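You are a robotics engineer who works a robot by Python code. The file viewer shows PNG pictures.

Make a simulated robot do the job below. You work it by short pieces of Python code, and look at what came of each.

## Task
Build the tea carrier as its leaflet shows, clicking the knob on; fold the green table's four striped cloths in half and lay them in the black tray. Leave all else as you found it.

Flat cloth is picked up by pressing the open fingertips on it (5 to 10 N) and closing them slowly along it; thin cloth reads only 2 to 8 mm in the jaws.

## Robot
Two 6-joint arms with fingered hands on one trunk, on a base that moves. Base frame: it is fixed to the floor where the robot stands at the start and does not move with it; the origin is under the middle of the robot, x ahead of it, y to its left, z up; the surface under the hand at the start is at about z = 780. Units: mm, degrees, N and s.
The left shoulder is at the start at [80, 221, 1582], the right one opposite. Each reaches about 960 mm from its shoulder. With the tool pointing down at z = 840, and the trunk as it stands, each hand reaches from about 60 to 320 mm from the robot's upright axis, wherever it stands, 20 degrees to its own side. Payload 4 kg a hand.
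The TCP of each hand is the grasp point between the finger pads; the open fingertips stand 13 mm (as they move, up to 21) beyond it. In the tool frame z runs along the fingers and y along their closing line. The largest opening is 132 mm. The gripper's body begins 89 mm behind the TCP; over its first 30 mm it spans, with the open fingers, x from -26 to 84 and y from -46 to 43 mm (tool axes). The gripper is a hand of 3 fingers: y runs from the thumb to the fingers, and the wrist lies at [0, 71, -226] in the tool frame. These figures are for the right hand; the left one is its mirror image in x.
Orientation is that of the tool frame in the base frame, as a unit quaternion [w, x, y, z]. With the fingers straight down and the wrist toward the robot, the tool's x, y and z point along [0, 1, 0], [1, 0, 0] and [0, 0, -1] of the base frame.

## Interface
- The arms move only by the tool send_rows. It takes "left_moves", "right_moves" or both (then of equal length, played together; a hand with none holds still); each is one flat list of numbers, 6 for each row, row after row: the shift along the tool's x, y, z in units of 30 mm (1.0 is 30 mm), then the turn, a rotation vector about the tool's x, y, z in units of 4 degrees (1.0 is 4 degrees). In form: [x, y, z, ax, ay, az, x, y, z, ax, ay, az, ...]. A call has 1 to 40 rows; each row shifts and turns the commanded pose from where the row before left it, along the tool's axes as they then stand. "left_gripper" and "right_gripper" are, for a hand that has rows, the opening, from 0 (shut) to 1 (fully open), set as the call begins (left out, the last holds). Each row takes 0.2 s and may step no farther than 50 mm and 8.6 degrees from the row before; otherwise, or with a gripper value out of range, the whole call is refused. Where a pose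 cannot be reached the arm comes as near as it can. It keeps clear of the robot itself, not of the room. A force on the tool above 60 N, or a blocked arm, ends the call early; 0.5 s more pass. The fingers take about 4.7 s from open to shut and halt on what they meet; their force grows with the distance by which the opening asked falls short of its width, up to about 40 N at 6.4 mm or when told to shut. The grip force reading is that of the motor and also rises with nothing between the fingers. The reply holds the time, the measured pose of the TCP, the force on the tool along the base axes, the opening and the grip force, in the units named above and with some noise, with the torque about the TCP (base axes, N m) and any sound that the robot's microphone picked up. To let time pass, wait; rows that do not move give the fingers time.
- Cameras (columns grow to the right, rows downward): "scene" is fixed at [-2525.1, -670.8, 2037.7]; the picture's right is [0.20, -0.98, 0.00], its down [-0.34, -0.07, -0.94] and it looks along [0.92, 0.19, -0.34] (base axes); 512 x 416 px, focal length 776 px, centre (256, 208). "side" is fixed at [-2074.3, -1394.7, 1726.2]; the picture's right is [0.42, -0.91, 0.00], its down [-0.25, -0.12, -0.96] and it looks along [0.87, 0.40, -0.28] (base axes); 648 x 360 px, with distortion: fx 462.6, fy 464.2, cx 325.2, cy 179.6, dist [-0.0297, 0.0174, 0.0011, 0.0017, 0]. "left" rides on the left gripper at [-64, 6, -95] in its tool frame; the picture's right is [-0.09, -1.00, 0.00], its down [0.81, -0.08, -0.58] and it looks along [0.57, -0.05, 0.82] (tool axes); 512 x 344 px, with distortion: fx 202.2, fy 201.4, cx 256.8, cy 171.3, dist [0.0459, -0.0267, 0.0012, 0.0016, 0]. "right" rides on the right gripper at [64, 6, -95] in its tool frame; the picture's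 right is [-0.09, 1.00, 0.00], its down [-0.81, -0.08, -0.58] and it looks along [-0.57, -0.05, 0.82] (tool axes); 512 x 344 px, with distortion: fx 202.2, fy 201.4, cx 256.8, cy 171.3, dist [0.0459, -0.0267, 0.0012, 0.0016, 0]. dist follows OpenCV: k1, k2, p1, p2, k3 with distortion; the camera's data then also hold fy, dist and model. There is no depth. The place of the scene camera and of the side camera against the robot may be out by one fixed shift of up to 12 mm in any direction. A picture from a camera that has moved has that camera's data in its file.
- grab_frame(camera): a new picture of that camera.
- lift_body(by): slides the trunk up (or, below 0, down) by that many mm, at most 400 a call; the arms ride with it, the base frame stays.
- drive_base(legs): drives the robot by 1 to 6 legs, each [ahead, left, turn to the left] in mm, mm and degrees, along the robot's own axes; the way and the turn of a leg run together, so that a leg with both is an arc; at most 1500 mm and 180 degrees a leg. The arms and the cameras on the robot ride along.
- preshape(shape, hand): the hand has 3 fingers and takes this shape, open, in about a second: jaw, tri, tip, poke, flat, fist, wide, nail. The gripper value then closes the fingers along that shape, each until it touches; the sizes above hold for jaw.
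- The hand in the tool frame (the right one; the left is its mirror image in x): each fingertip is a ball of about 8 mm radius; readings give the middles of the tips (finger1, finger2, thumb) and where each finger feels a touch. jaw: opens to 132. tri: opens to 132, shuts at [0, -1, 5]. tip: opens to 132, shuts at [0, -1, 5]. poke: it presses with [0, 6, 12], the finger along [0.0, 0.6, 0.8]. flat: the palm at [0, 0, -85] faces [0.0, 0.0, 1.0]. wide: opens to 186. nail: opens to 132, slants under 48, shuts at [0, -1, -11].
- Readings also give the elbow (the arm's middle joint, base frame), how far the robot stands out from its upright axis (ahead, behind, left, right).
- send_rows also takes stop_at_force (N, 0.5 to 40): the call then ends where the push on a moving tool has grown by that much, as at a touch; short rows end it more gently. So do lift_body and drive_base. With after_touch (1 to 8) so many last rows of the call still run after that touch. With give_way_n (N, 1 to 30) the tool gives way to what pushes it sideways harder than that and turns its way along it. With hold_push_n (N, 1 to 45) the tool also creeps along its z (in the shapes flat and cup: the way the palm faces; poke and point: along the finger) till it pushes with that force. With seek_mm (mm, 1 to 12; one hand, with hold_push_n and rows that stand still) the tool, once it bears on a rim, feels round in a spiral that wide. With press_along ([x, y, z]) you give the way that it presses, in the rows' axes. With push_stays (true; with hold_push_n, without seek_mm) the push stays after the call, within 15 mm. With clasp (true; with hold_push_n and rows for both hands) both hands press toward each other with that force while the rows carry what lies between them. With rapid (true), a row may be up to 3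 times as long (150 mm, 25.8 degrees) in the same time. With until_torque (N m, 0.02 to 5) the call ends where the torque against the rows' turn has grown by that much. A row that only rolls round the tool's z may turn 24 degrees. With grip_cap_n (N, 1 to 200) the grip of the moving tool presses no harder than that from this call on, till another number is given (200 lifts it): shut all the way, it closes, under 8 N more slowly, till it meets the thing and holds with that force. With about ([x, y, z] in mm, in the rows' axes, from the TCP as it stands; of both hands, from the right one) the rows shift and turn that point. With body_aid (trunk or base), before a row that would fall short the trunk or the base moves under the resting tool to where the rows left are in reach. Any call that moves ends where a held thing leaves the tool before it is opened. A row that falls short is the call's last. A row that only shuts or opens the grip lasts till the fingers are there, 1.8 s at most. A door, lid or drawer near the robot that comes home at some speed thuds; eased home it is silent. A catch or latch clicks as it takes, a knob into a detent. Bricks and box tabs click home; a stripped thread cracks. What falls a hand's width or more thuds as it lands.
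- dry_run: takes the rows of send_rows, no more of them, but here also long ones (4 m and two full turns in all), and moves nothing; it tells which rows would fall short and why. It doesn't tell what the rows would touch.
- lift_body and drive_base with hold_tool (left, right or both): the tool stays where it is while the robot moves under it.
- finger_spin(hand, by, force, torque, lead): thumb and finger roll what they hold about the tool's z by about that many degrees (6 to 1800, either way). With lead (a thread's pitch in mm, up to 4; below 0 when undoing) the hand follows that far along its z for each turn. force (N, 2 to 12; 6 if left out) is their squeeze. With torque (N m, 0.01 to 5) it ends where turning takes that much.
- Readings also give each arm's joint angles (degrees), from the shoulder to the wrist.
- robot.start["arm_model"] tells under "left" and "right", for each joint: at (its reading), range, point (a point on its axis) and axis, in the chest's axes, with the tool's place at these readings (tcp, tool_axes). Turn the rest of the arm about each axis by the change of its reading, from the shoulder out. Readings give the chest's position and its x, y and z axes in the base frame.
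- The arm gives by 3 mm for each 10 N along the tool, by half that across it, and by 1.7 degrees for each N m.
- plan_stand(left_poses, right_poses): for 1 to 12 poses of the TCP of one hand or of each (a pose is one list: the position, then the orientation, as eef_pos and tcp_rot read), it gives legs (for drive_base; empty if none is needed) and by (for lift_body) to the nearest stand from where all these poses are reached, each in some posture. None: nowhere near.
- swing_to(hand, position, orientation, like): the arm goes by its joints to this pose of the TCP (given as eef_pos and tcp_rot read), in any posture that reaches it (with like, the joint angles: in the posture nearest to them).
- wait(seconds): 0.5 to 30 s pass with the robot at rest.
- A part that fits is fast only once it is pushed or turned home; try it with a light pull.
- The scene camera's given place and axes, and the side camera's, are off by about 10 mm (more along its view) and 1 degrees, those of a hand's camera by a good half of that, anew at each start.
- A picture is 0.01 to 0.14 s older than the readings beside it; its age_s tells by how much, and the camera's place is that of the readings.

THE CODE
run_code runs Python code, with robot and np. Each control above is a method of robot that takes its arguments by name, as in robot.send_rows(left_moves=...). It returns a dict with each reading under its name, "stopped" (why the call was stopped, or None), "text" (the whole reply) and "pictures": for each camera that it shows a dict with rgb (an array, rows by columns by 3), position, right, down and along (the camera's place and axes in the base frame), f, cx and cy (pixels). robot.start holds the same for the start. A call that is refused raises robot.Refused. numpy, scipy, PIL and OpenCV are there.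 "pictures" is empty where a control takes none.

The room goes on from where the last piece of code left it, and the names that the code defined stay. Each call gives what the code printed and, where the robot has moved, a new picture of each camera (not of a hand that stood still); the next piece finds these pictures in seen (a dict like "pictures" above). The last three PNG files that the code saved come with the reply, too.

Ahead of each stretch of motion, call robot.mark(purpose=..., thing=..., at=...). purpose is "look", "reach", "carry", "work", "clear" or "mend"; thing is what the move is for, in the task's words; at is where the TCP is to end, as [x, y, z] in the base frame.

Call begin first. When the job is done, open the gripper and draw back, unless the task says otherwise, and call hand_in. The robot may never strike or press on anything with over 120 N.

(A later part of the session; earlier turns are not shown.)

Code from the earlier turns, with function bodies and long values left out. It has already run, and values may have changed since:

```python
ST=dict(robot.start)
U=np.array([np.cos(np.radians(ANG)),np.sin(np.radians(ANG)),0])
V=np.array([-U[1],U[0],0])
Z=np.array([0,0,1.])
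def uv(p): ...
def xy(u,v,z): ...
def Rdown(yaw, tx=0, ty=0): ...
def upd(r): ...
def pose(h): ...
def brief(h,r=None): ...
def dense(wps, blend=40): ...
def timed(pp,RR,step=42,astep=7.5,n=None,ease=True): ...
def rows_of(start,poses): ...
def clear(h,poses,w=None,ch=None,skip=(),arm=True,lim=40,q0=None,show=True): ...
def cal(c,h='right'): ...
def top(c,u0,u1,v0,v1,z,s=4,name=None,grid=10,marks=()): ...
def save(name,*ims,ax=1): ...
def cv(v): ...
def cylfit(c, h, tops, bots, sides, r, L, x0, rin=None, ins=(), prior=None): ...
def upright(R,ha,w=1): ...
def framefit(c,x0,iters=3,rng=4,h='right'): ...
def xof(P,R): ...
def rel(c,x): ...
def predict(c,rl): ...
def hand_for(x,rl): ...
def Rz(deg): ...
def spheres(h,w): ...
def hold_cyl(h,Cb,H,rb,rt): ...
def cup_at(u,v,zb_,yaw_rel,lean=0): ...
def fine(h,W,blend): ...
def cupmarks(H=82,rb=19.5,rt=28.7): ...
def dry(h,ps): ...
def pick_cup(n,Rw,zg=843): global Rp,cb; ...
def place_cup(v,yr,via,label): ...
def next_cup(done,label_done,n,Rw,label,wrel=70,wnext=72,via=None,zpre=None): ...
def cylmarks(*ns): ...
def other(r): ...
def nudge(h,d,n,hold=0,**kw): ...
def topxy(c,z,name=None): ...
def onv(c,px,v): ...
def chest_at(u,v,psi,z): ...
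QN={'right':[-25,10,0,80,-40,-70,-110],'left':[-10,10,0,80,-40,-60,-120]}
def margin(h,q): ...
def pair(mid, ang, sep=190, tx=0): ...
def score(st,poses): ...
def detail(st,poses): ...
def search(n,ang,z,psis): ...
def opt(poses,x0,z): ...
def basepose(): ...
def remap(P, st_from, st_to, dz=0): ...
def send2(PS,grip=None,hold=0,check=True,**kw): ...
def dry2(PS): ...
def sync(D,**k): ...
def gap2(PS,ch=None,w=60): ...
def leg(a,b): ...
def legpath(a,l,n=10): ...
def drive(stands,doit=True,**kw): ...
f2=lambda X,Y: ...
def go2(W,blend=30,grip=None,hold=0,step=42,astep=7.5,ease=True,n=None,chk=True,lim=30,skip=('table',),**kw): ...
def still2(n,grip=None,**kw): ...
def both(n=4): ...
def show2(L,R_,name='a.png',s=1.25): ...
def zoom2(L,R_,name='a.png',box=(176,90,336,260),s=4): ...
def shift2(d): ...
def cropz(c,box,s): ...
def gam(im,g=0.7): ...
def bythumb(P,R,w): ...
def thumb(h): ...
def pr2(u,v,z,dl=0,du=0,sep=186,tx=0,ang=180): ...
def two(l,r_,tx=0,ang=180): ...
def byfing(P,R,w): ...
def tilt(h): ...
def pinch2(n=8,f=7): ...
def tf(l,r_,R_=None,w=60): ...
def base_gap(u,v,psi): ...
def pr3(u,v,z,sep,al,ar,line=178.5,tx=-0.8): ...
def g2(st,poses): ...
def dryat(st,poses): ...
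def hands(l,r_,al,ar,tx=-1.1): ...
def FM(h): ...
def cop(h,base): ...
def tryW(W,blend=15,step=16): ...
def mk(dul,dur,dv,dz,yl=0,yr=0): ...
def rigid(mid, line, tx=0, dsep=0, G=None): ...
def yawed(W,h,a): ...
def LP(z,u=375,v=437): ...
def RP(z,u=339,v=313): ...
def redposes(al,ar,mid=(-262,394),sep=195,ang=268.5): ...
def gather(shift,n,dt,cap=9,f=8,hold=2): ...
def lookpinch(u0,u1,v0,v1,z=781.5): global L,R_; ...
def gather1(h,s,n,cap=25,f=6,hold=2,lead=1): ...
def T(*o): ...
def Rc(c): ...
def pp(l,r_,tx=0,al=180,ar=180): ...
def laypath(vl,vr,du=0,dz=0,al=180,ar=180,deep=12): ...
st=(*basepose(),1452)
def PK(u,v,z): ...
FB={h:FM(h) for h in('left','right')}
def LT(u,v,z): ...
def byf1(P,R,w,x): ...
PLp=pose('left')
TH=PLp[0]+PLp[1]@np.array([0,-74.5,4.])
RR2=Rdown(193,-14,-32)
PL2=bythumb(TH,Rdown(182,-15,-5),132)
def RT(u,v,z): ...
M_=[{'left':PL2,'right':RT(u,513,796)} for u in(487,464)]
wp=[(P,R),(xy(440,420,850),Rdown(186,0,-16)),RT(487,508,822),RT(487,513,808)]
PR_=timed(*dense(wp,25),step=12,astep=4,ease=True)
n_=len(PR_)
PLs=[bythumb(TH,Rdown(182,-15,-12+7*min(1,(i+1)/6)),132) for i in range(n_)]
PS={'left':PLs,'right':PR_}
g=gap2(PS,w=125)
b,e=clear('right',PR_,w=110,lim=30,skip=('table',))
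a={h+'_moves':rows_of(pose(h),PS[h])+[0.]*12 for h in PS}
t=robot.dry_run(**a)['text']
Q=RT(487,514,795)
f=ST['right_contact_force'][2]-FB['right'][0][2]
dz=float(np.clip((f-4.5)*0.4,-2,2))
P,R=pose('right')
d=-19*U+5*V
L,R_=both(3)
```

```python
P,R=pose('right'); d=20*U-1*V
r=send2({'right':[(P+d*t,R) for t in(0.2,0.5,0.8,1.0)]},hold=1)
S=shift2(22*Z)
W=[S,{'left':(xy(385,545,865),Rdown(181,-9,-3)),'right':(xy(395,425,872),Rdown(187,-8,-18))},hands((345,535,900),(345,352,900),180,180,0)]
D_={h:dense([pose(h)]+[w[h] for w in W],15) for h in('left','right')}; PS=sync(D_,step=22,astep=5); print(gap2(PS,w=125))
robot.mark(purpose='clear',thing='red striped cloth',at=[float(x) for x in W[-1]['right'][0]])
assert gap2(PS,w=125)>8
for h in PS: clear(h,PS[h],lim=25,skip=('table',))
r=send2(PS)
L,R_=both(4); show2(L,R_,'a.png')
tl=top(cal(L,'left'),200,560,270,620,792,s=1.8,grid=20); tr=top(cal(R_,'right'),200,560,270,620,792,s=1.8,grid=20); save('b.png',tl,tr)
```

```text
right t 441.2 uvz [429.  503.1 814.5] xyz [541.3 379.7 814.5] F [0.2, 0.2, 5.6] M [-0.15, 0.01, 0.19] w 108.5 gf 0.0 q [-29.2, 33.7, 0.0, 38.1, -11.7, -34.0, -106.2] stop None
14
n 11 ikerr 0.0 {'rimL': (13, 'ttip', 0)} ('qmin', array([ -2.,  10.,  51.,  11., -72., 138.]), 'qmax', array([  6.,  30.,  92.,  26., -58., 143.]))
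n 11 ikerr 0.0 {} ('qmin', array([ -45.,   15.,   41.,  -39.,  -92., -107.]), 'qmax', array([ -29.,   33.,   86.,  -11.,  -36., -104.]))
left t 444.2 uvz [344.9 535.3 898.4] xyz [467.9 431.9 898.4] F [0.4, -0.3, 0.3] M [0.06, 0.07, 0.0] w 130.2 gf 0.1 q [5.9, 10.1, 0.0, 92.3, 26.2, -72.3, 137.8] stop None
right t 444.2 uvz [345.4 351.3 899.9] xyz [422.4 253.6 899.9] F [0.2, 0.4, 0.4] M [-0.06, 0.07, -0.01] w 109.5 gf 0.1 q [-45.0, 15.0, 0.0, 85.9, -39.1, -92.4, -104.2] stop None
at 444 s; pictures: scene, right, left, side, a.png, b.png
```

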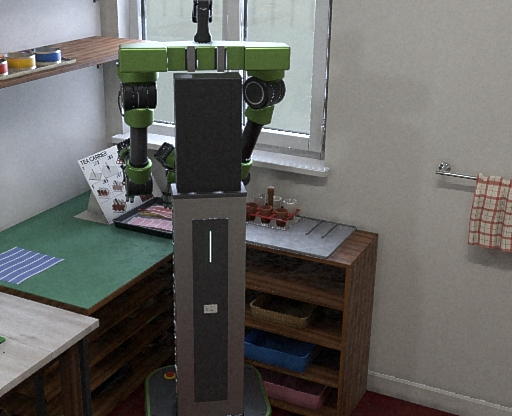

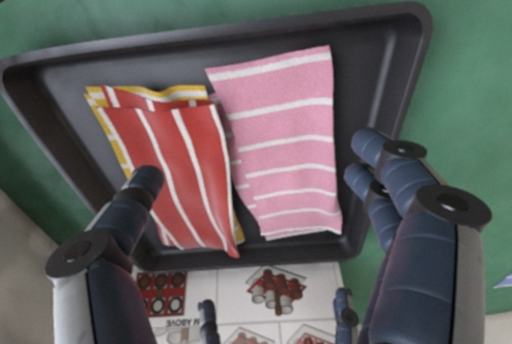

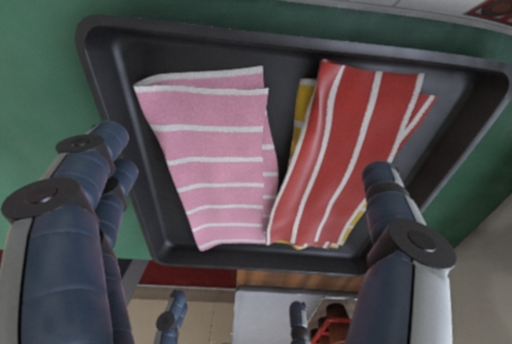

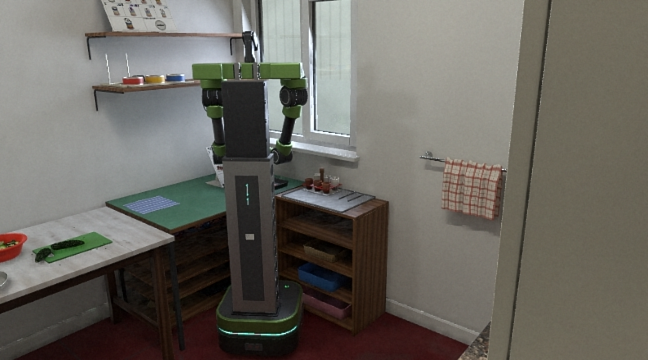

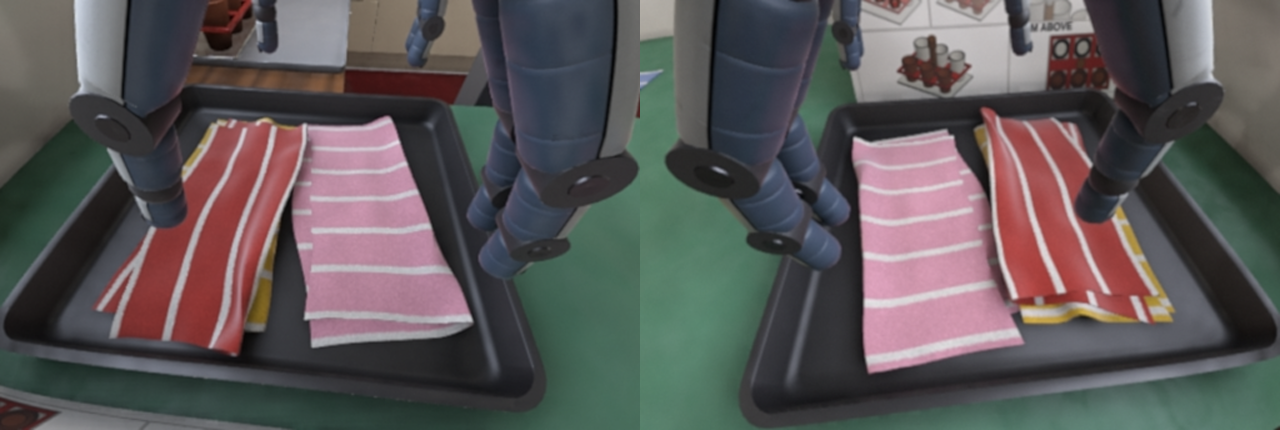

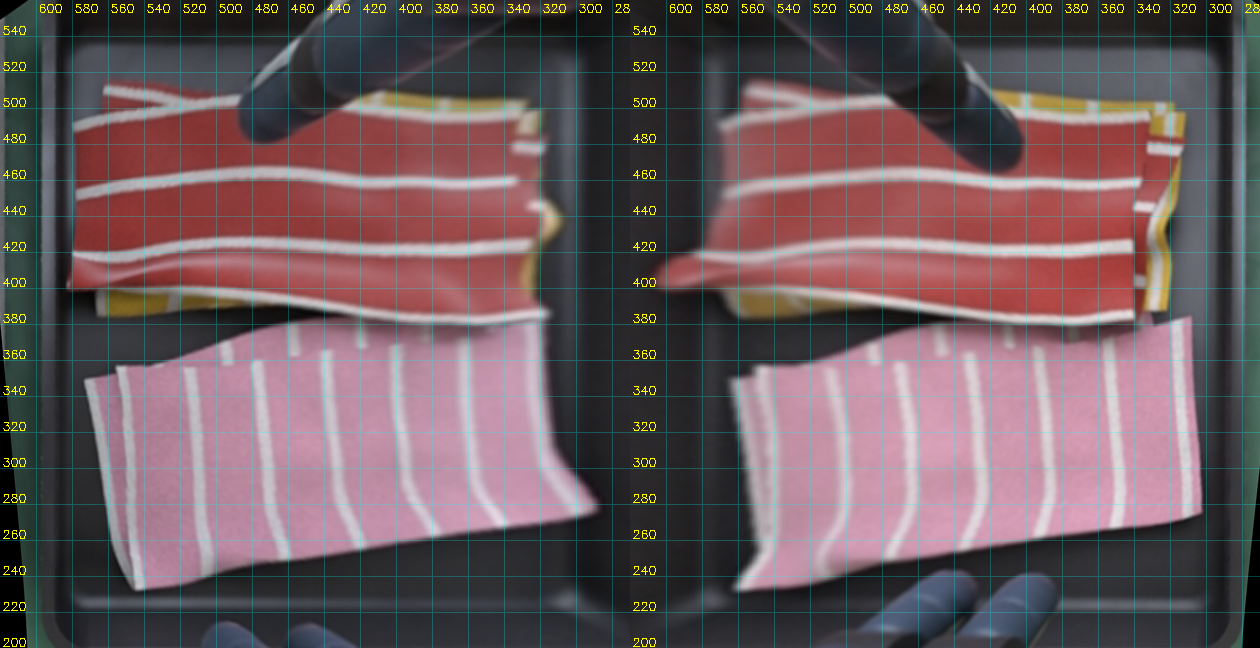

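```python
def blueposes(al,ar,mid=(-262,680),sep=195,ang=268.5):
    out=[]
    for dv,z in((0,850),(0,793),(-35,793),(-45,940)):
        W=pair(xy(mid[0],mid[1]+dv,z),ang,sep,-1.1); W=yawed(W,'left',al); W=yawed(W,'right',ar); out.append(W)
    return out
P_=blueposes(0,0)
for x0 in([20,150,90],[0,100,100],[-20,140,95]):
    x,s=opt(P_,np.array(x0,float),1452); st=(*x,1452)
    print(x.round(),round(s,1),'gap',round(base_gap(*x)),'g2',g2(st,P_),dryat(st,P_))
for x in([0,120,100],[0,140,100],[-20,120,100],[0,100,105],[-30,100,105],[-10,130,95]):
    st=(*x,1452); print(x,round(score(st,P_),1),'gap',round(base_gap(*x)),'g2',g2(st,P_),dryat(st,P_))
```

```text
[ 16. 175.  85.] 20.5 gap 35 g2 88 ok
[ 12. 175.  84.] 20.4 gap 35 g2 88 ok
[  5. 175.  82.] 20.3 gap 35 g2 88 ok
[0, 120, 100] 10.6 gap 53 g2 97 ok
[0, 140, 100] 11.2 gap 53 g2 97 ok
[-20, 120, 100] 8.1 gap 73 g2 97 ok
[0, 100, 105] 9.3 gap 53 g2 97 ok
[-30, 100, 105] 5.7 gap 83 g2 97 ok
[-10, 130, 95] 10.8 gap 63 g2 97 ok
at 444 s; pictures: scene, side
```

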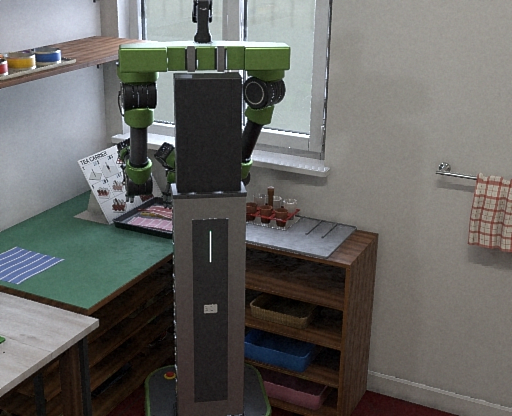

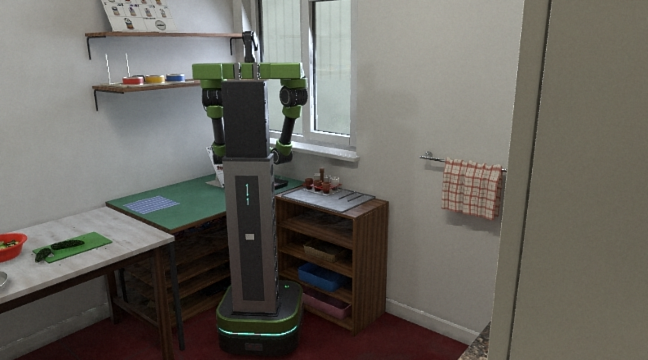

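```python
for x in([10,165,86],[10,160,88],[10,150,88]):
    st=(*x,1452); print(x,round(score(st,P_),1),'gap',round(base_gap(*x)),'g2',g2(st,P_),dryat(st,P_))
SBL=(10,163,86); detail((*SBL,1452),P_)
B=basepose(); H=pair(xy(-262,680,905),268.5,195,-1.1)
W=[{h:remap(H[h],SBL,B) for h in H}]
print({h:uv(W[0][h][0]) for h in H}); print(tryW(W,step=36))
legs=[leg(B,SBL)]; path=legpath(B,legs[0]); print(np.round(legs,1),[round(base_gap(*s)) for s in path])
for h in H:
    for s in [B]+path:
        b,e=clear(h,[remap(H[h],SBL,s)],ch=chest_at(*s,1452),lim=70,skip=('table',),show=False,q0=QN[h]); 
        if b: print(h,np.round(s),b)
```

```text
[10, 165, 86] 18.4 gap 43 g2 90 ok
[10, 160, 88] 17.2 gap 43 g2 91 ok
[10, 150, 88] 16.7 gap 43 g2 92 ok
   right [-164.5  677.4  850. ] [ -50.   30.   55.  -32.  -60. -122.] 0
   right [-164.5  677.4  793. ] [ -50.   35.   36.  -38.  -49. -113.] 0
   right [-164.5  642.4  793. ] [ -53.   28.   48.  -36.  -55. -114.] 0
   right [-164.5  632.4  940. ] [ -53.   24.   80.  -30.  -78. -129.] 0
   left [-359.5  682.6  850. ] [ 27.   2.  94.  17. -61. 152.] 0
   left [-359.5  682.6  793. ] [ 27.   2.  84.  19. -52. 148.] 0
   left [-359.5  647.6  793. ] [ 29.  -3.  89.  21. -53. 146.] 0
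   left [-359.5  637.6  940. ] [ 30.  -3. 114.  17. -77. 154.] 0
{'left': array([170.9, 632.1, 905. ]), 'right': array([290.2, 477.8, 905. ])}
(59, 'ok')
[[135.3  66.5  50.8]] [34, 28, 25, 24, 26, 31, 32, 34, 38, 43]
left [ 2. 17. 35.] {'leaf': (5, 'ttip', 0), 'leaf2': (-4, 'ttip', 0), 'leaf3': (41, 'ttip', 0)}
left [ 8. 31. 40.] {'leaf': (48, 'ttip', 0), 'leaf2': (48, 'ttip', 0), 'leaf3': (67, 'ttip', 0)}
right [ 8. 31. 40.] {'leaf3': (67, 'ttip', 0)}
right [14. 45. 45.] {'leaf2': (46, 'ttip', 0), 'leaf3': (45, 'ttip', 0)}
right [18. 59. 50.] {'leaf': (55, 'ttip', 0), 'leaf2': (20, 'ttip', 0), 'leaf3': (45, 'ttip', 0)}
right [21. 74. 56.] {'leaf': (67, 'ttip', 0), 'leaf2': (60, 'ttip', 0)}
at 444 s; pictures: scene, side
```

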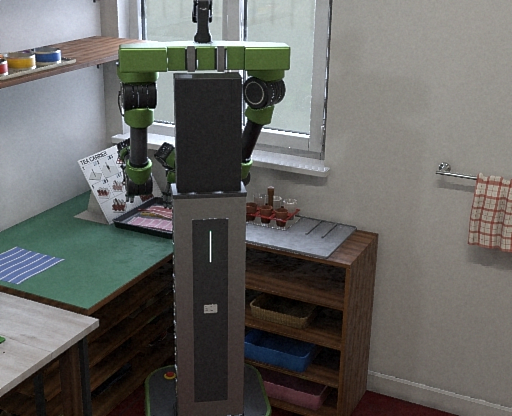

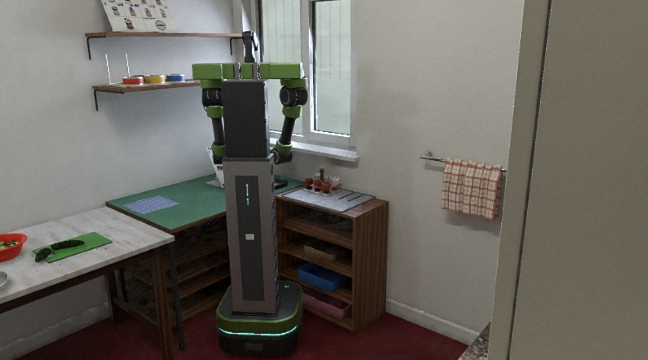

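```python
SBL=(8,163,86); VIA=(-8,60,66)
H0=pair(xy(-225,565,905),268.5,195,-1.1); H=pair(xy(-262,680,885),268.5,195,-1.1)
W=[{h:remap(H0[h],SBL,B) for h in H0}]
print({h:uv(W[0][h][0]) for h in H0}); print(tryW(W,step=36))
l1=leg(B,VIA); l2=leg(np.array(VIA,float),SBL); path=legpath(B,l1)+legpath(np.array(VIA,float),l2); print([round(base_gap(*s)) for s in path])
worst=99
for h in H0:
    for s in [B]+path:
        b,e=clear(h,[remap(H0[h],SBL,s)],ch=chest_at(*s,1452),lim=60,skip=('table',),show=False,q0=QN[h])
        if b: print(h,np.round(s),b); worst=min(worst,min(x[0] for x in b.values()))
assert worst>30
robot.mark(purpose='reach',thing='blue striped cloth',at=[float(x) for x in H['right'][0]])
r=go2(W,step=30,grip=38/132,lim=40); print(r['stopped'])
drive([VIA,SBL])
r=go2([H],step=30,lim=40,hold=1)
L,R_=both(4); show2(L,R_,'a.png')
tl=top(cal(L,'left'),-420,-100,530,850,781.5,s=2,grid=20); tr=top(cal(R_,'right'),-420,-100,530,850,781.5,s=2,grid=20); save('b.png',tl,tr)
```

```text
{'left': array([106.4, 529.2, 905. ]), 'right': array([225.7, 374.9, 905. ])}
(59, 'ok')
[41, 41, 41, 42, 43, 45, 48, 52, 57, 61, 58, 55, 52, 50, 48, 47, 46, 45, 45, 45]
n 10 ikerr 0.0 {} ('qmin', array([  7., -16.,  94.,  17., -72., 139.]), 'qmax', array([ 29.,   9., 121.,  25., -70., 152.]))
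n 10 ikerr 0.0 {} ('qmin', array([ -57.,   11.,   86.,  -39.,  -91., -126.]), 'qmax', array([ -45.,   15.,   92.,  -31.,  -80., -106.]))
left t 446.7 uvz [106.4 529.8 906. ] xyz [235.7 486.3 906. ] F [0.9, -0.2, 1.0] M [0.03, 0.15, 0.01] w 37.1 gf 0.1 q [30.0, -16.2, 0.0, 121.3, 18.2, -70.4, 151.5] stop None
right t 446.7 uvz [225.7 375.  905.1] xyz [312.4 306.5 905.1] F [-0.1, -0.4, 0.9] M [0.04, 0.02, 0.01] w 38.8 gf 0.1 q [-57.4, 11.6, 0.0, 91.6, -31.5, -80.1, -126.2] stop None
None
legs [[27.0, 35.0, 30.8], [104.3, 9.4, 20.0]] base gap 41
n 20 ikerr 0 {} 
n 20 ikerr 0 {} 
base [  7.7 156.6  86. ] ['stops so far: 1']
left t 449.9 uvz [-325.4  564.4  907.1] xyz [-173.7  627.9  907.1] F [0.4, 0.0, 0.1] M [-0.01, 0.1, 0.02] w 37.1 gf 0.1 q [30.0, -16.3, 0.0, 121.4, 18.2, -70.4, 151.5] stop None
right t 449.9 uvz [-129.9  558.8  905.7] xyz [ 14.1 573.5 905.7] F [-1.4, 0.0, 0.4] M [-0.03, -0.21, -0.03] w 38.8 gf 0.1 q [-57.5, 11.5, 0.0, 91.7, -31.5, -80.1, -126.1] stop None
n 6 ikerr 0.0 {} ('qmin', array([ 26., -14.,  99.,  16., -70., 152.]), 'qmax', array([ 29.,   2., 119.,  17., -66., 154.]))
n 6 ikerr 0.0 {} ('qmin', array([ -56.,   13.,   62.,  -31.,  -78., -127.]), 'qmax', array([ -49.,   29.,   89.,  -30.,  -66., -127.]))
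left t 451.7 uvz [-360.   684.4  884. ] xyz [-177.2  752.7  884. ] F [0.4, -0.1, -0.2] M [0.03, 0.05, 0.02] w 37.1 gf 0.0 q [26.8, 2.0, 0.0, 100.1, 16.2, -66.7, 154.3] stop None
right t 451.7 uvz [-165.   679.3  883.9] xyz [ 10.3 699.  883.9] F [-0.2, -0.1, 1.0] M [-0.02, -0.04, -0.01] w 38.8 gf 0.0 q [-49.8, 28.6, 0.0, 62.9, -30.4, -66.2, -126.7] stop None
at 452 s; pictures: scene, right, left, side, a.png, b.png
```

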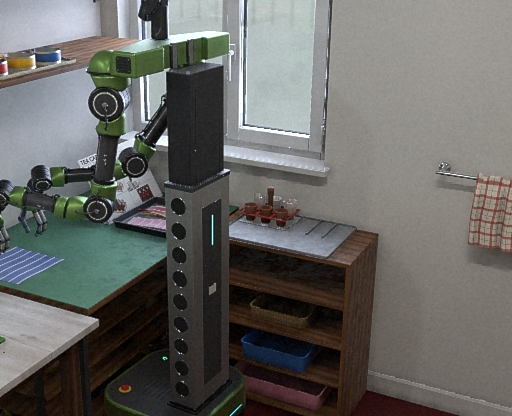

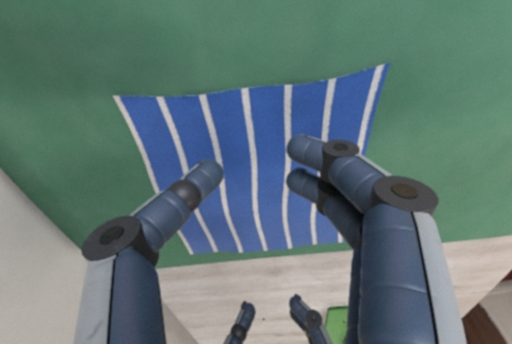

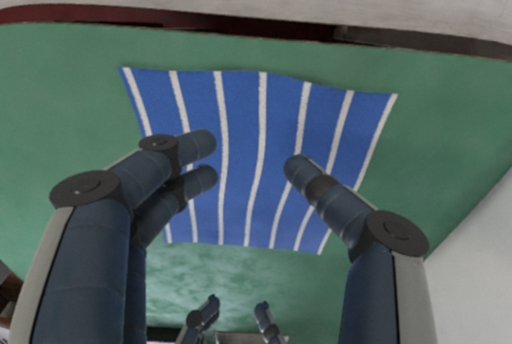

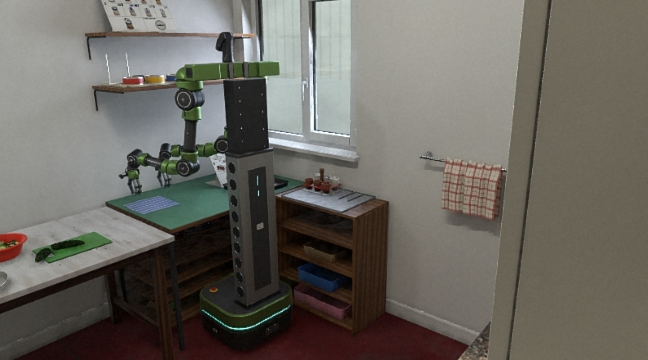

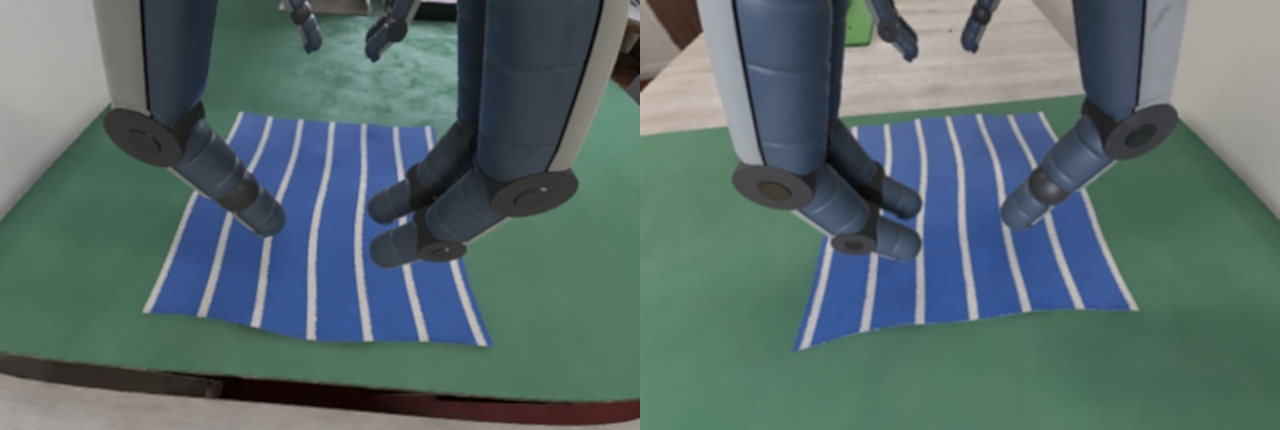

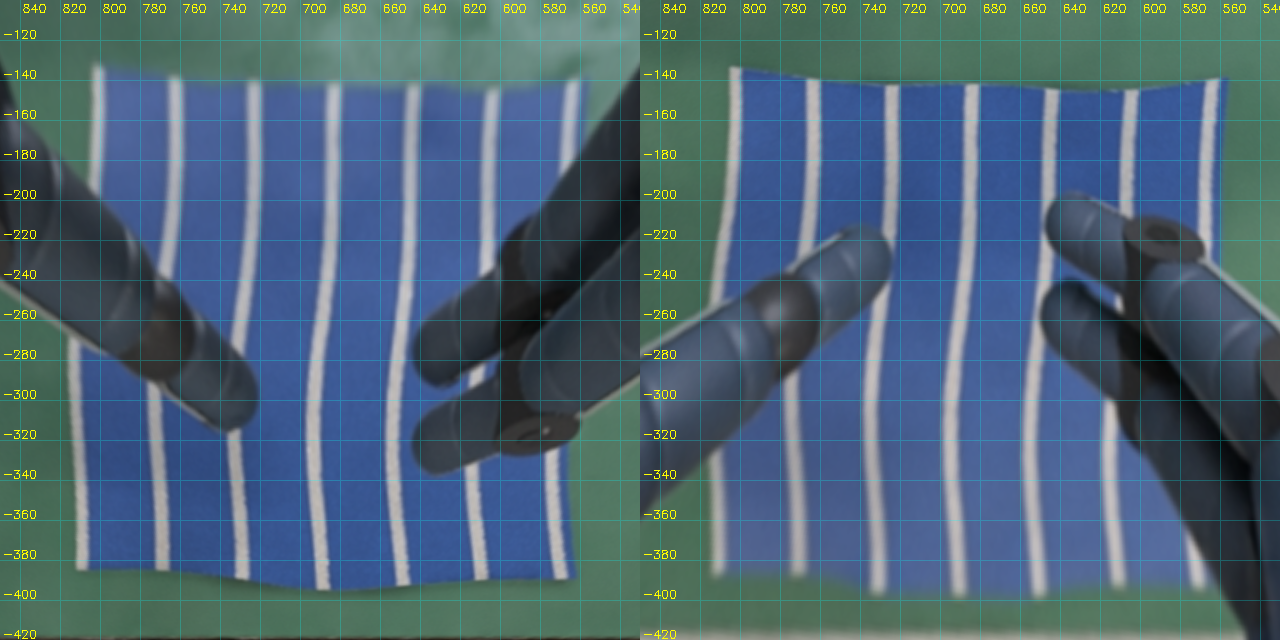

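```python
W=[hands((-366,682.7,799),(-171,675.7,799),268,268,-0.9)]
robot.mark(purpose='reach',thing='blue striped cloth',at=[float(x) for x in W[0]['right'][0]])
r=go2(W,step=24,hold=2)
FB={h:FM(h) for h in('left','right')}
print(tilt('left'),tilt('right'))
r=still2(6,hold_push_n=7.5)
for h in('left','right'): print(h,cop(h,FB[h]))
lookpinch(-420,-120,550,820)
```

```text
n 5 ikerr 0.0 {} ('qmin', array([ 26.,   2.,  85.,  16., -65., 147.]), 'qmax', array([ 27.,   3.,  98.,  20., -53., 154.]))
n 5 ikerr 0.0 {} ('qmin', array([ -50.,   29.,   39.,  -37.,  -64., -126.]), 'qmax', array([ -50.,   34.,   60.,  -31.,  -51., -113.]))
left t 453.6 uvz [-366.2  683.1  799.1] xyz [-183.5  753.   799.1] F [0.5, 0.4, -0.1] M [-0.04, 0.08, 0.05] w 37.1 gf 0.1 q [27.8, 2.3, 0.0, 85.5, 20.1, -53.2, 146.9] stop None
right t 453.6 uvz [-171.9  676.   798.9] xyz [  2.8 697.5 798.9] F [-0.1, 0.7, 0.9] M [-0.14, -0.02, -0.02] w 38.8 gf 0.0 q [-50.6, 34.0, 0.0, 39.2, -37.4, -51.4, -113.2] stop None
(-0.92, 0.02) (-0.91, 0.13)
left t 455.5 uvz [-366.3  682.6  794.8] xyz [-183.7  752.6  794.8] F [1.0, -1.2, 8.3] M [0.01, 0.07, 0.04] w 38.1 gf 0.1 q [27.9, 2.6, 0.0, 84.2, 20.4, -52.3, 146.4] stop None
    ['left_touch: [-, -, [1.5, -29.9, 14.2]]']
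right t 455.5 uvz [-171.6  675.6  795. ] xyz [  3. 697. 795.] F [0.8, -1.0, 9.0] M [0.02, -0.22, -0.06] w 37.1 gf 0.0 q [-50.7, 34.9, 0.0, 36.6, -38.6, -50.0, -111.6] stop None
    ['left_touch: [-, -, [1.5, -29.9, 14.2]]']
['stops so far: 1']
left (8.4, -8, -2)
right (8.1, -28, 16)
at 456 s; pictures: scene, right, left, side, a.png, b.png, c.png
```

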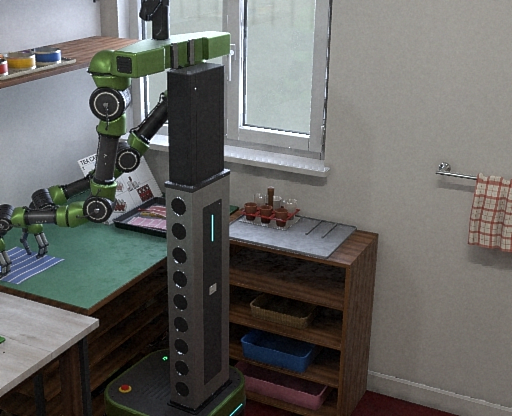

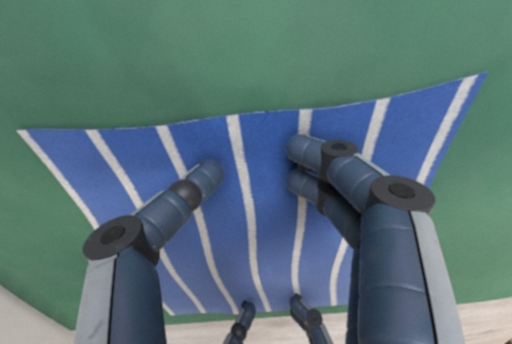

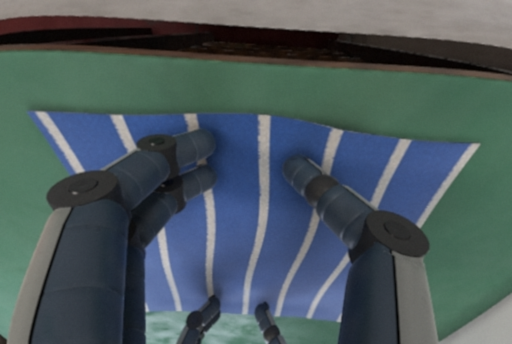

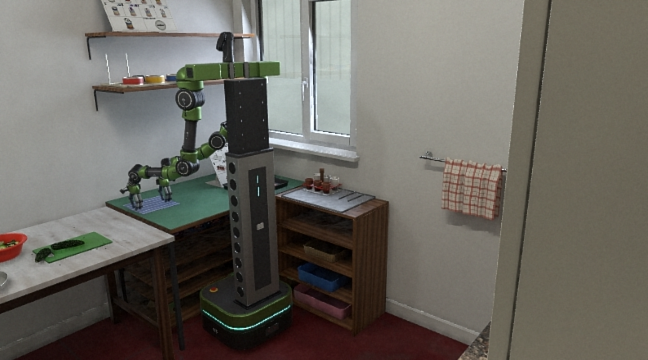

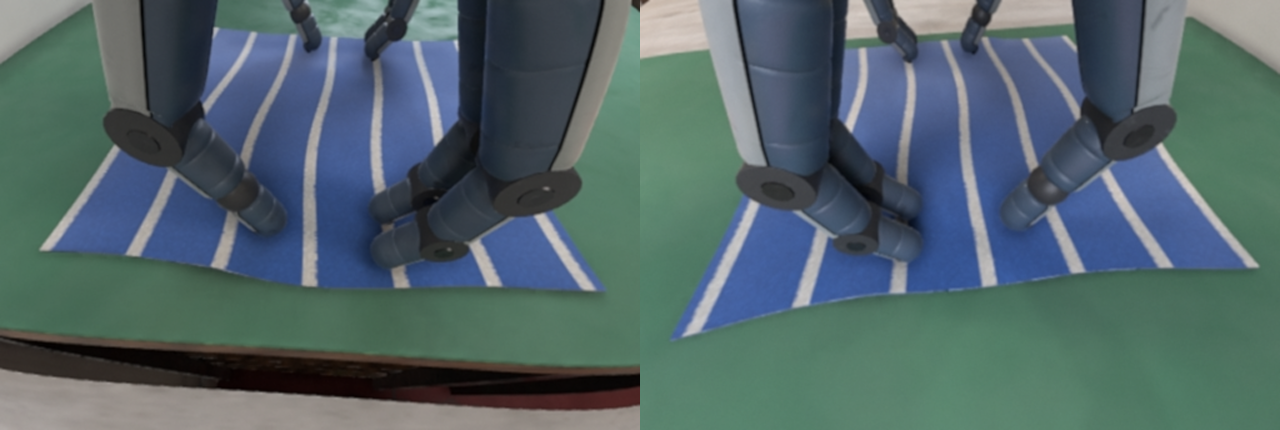

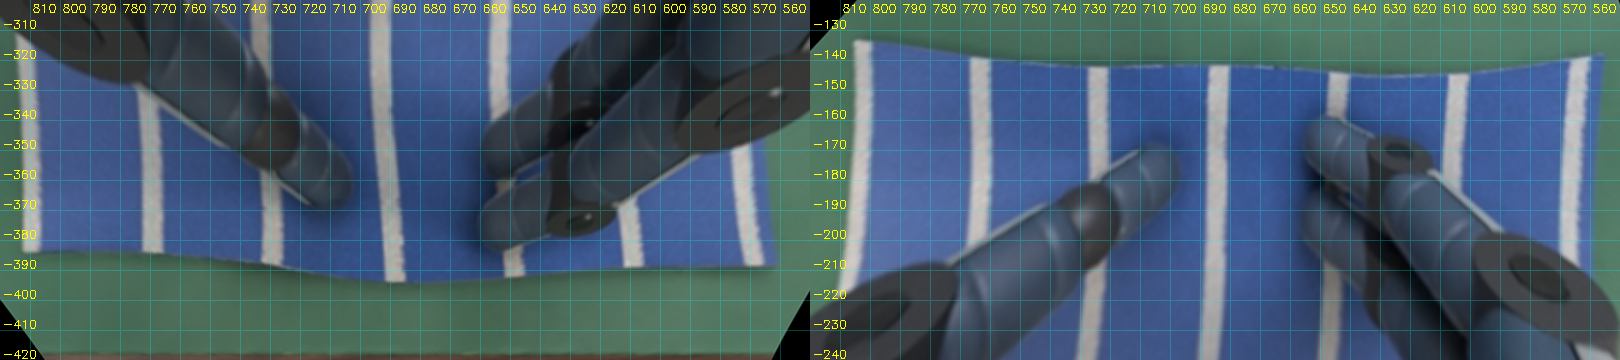

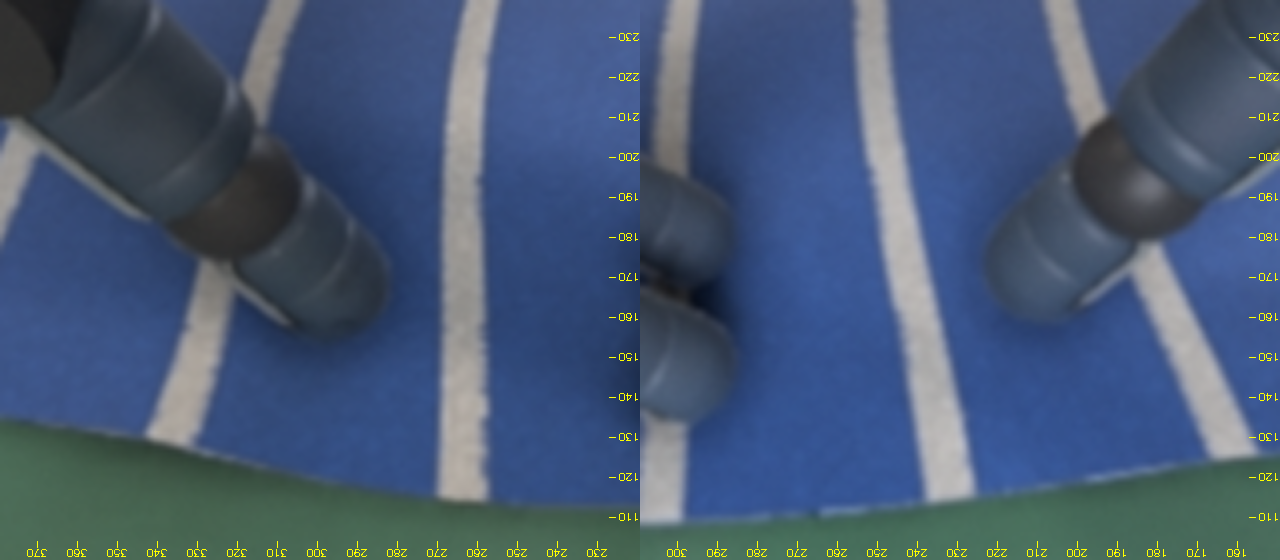

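```python
robot.mark(purpose='work',thing='blue striped cloth: pinch the midline',at=[float(x) for x in xy(-172,645,793)])
r=gather(31,7,{'left':0.2,'right':0.6},cap=26,f=7,hold=3)
print(r['stopped'],ST['left_fingertips'],ST['right_fingertips'])
robot.grab_frame(camera='left'); robot.grab_frame(camera='right')
lookpinch(-420,-120,550,820)
```

```text
left t 458.2 uvz [-367.7  652.2  794.5] xyz [-192.7  723.5  794.5] F [1.6, 0.5, 6.4] M [-0.02, 0.15, 0.0] w 1.4 gf 26.3 q [30.0, -1.9, 0.0, 89.2, 21.8, -53.1, 144.1] stop None
    ['left_touch: [-, -, [3.5, -14.5, 14.4]]']
right t 458.2 uvz [-174.2  644.8  793.3] xyz [ -7.2 667.9 793.3] F [-3.1, -0.3, 4.6] M [-0.08, -0.14, -0.01] w 9.2 gf 25.8 q [-53.3, 28.9, 0.0, 46.6, -38.1, -54.3, -111.5] stop None
    ['left_touch: [-, -, [3.5, -14.5, 14.4]]']
None [[-11.4, 4.1, 4.7], [12.4, 0.8, 4.7], [-0.1, -14.5, 3.3]] [[11.8, -5.9, 2.0], [-12.1, -5.8, 0.9], [0.3, -17.1, 0.0]]
at 458 s; pictures: scene, right, left, side, a.png, b.png, c.png
```

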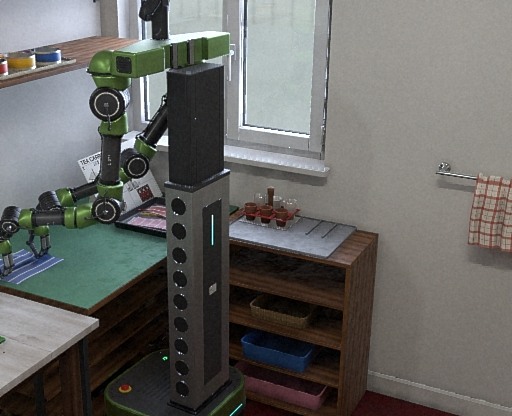

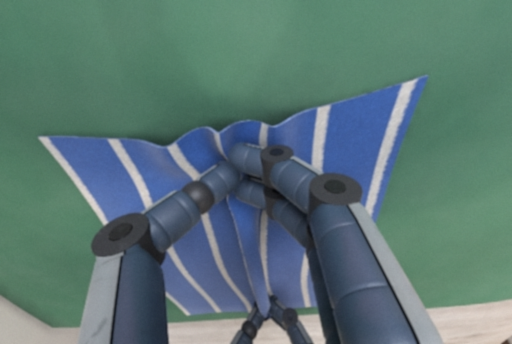

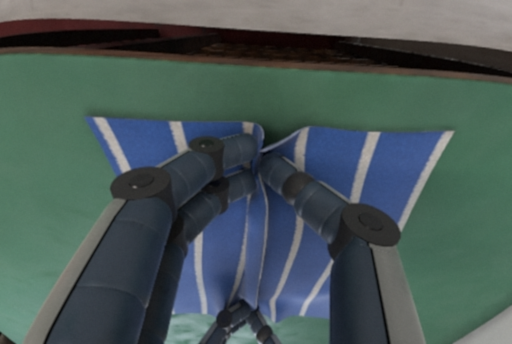

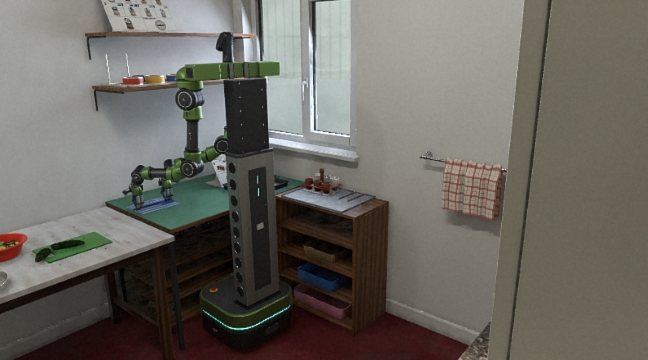

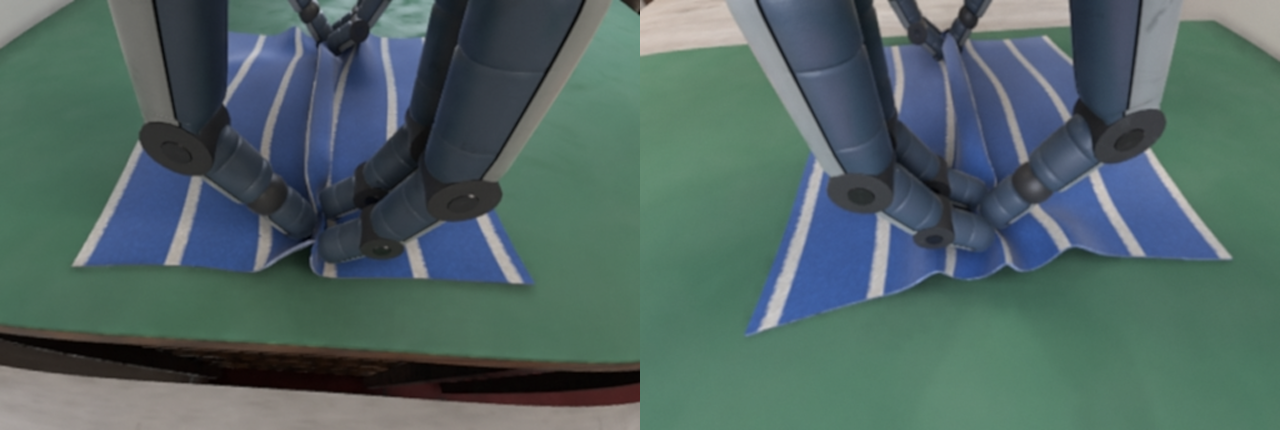

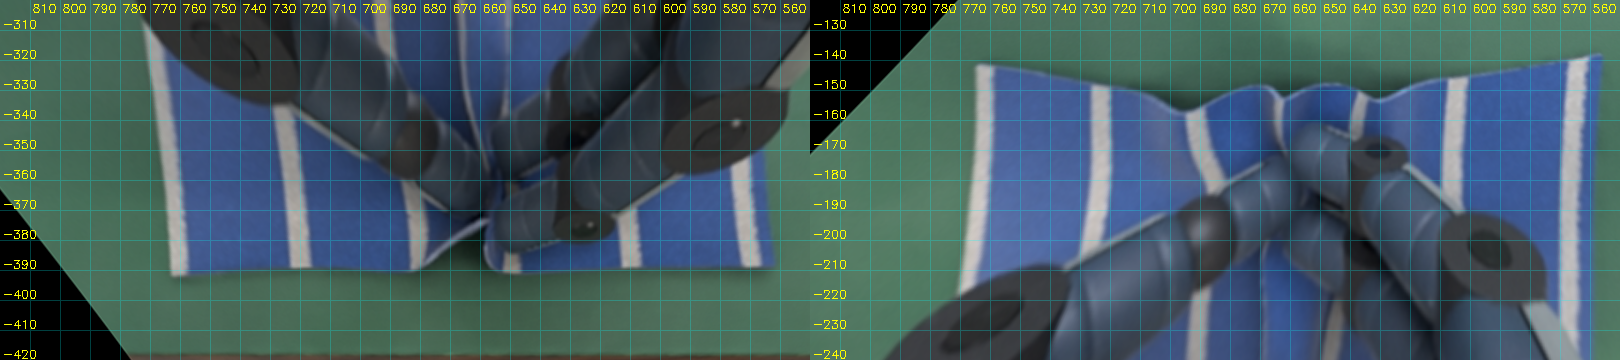

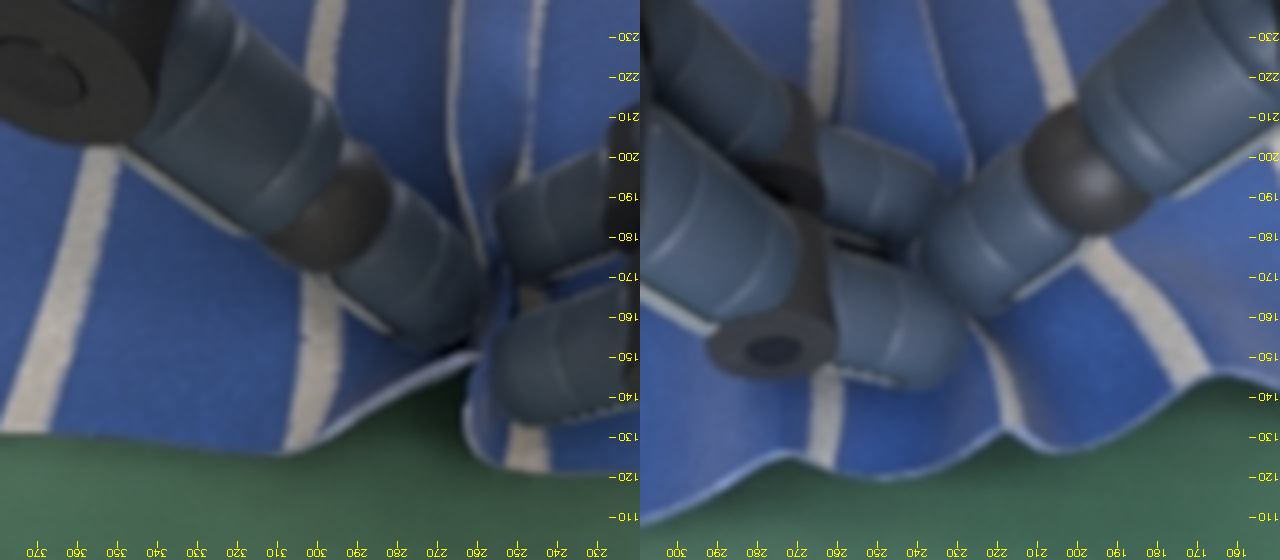

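```python
robot.mark(purpose='work',thing='blue striped cloth: lift by the midline to fold it',at=[float(x) for x in xy(-174,646,813)])
S=shift2(0*Z)
PS={h:[(S[h][0]+dz*Z+dv*V,S[h][1]) for dz,dv in((4,0),(11,1),(18,2),(22,2))] for h in S}
r=send2(PS); print(r['stopped'],ST['left_fingertips'],ST['right_fingertips'])
lookpinch(-420,-120,550,820)
```

```text
left t 459.5 uvz [-367.3  653.9  813.3] xyz [-191.9  725.   813.3] F [2.2, 0.0, 0.2] M [-0.08, 0.05, -0.03] w 1.4 gf 25.6 q [29.8, -2.1, 0.0, 92.7, 20.8, -56.4, 145.8] stop None
right t 459.5 uvz [-173.1  647.   813.5] xyz [ -5.6 669.7 813.5] F [-2.5, 0.9, 0.9] M [-0.11, -0.08, 0.01] w 6.1 gf 26.4 q [-53.2, 27.3, 0.0, 52.9, -36.1, -57.9, -115.2] stop None
None [[-11.4, 4.1, 4.7], [12.1, 0.8, 4.1], [-0.1, -14.5, 3.3]] [[11.8, -5.9, 2.0], [-11.3, -6.1, 2.1], [0.0, -16.0, 0.9]]
at 460 s; pictures: scene, right, left, side, a.png, b.png, c.png
```

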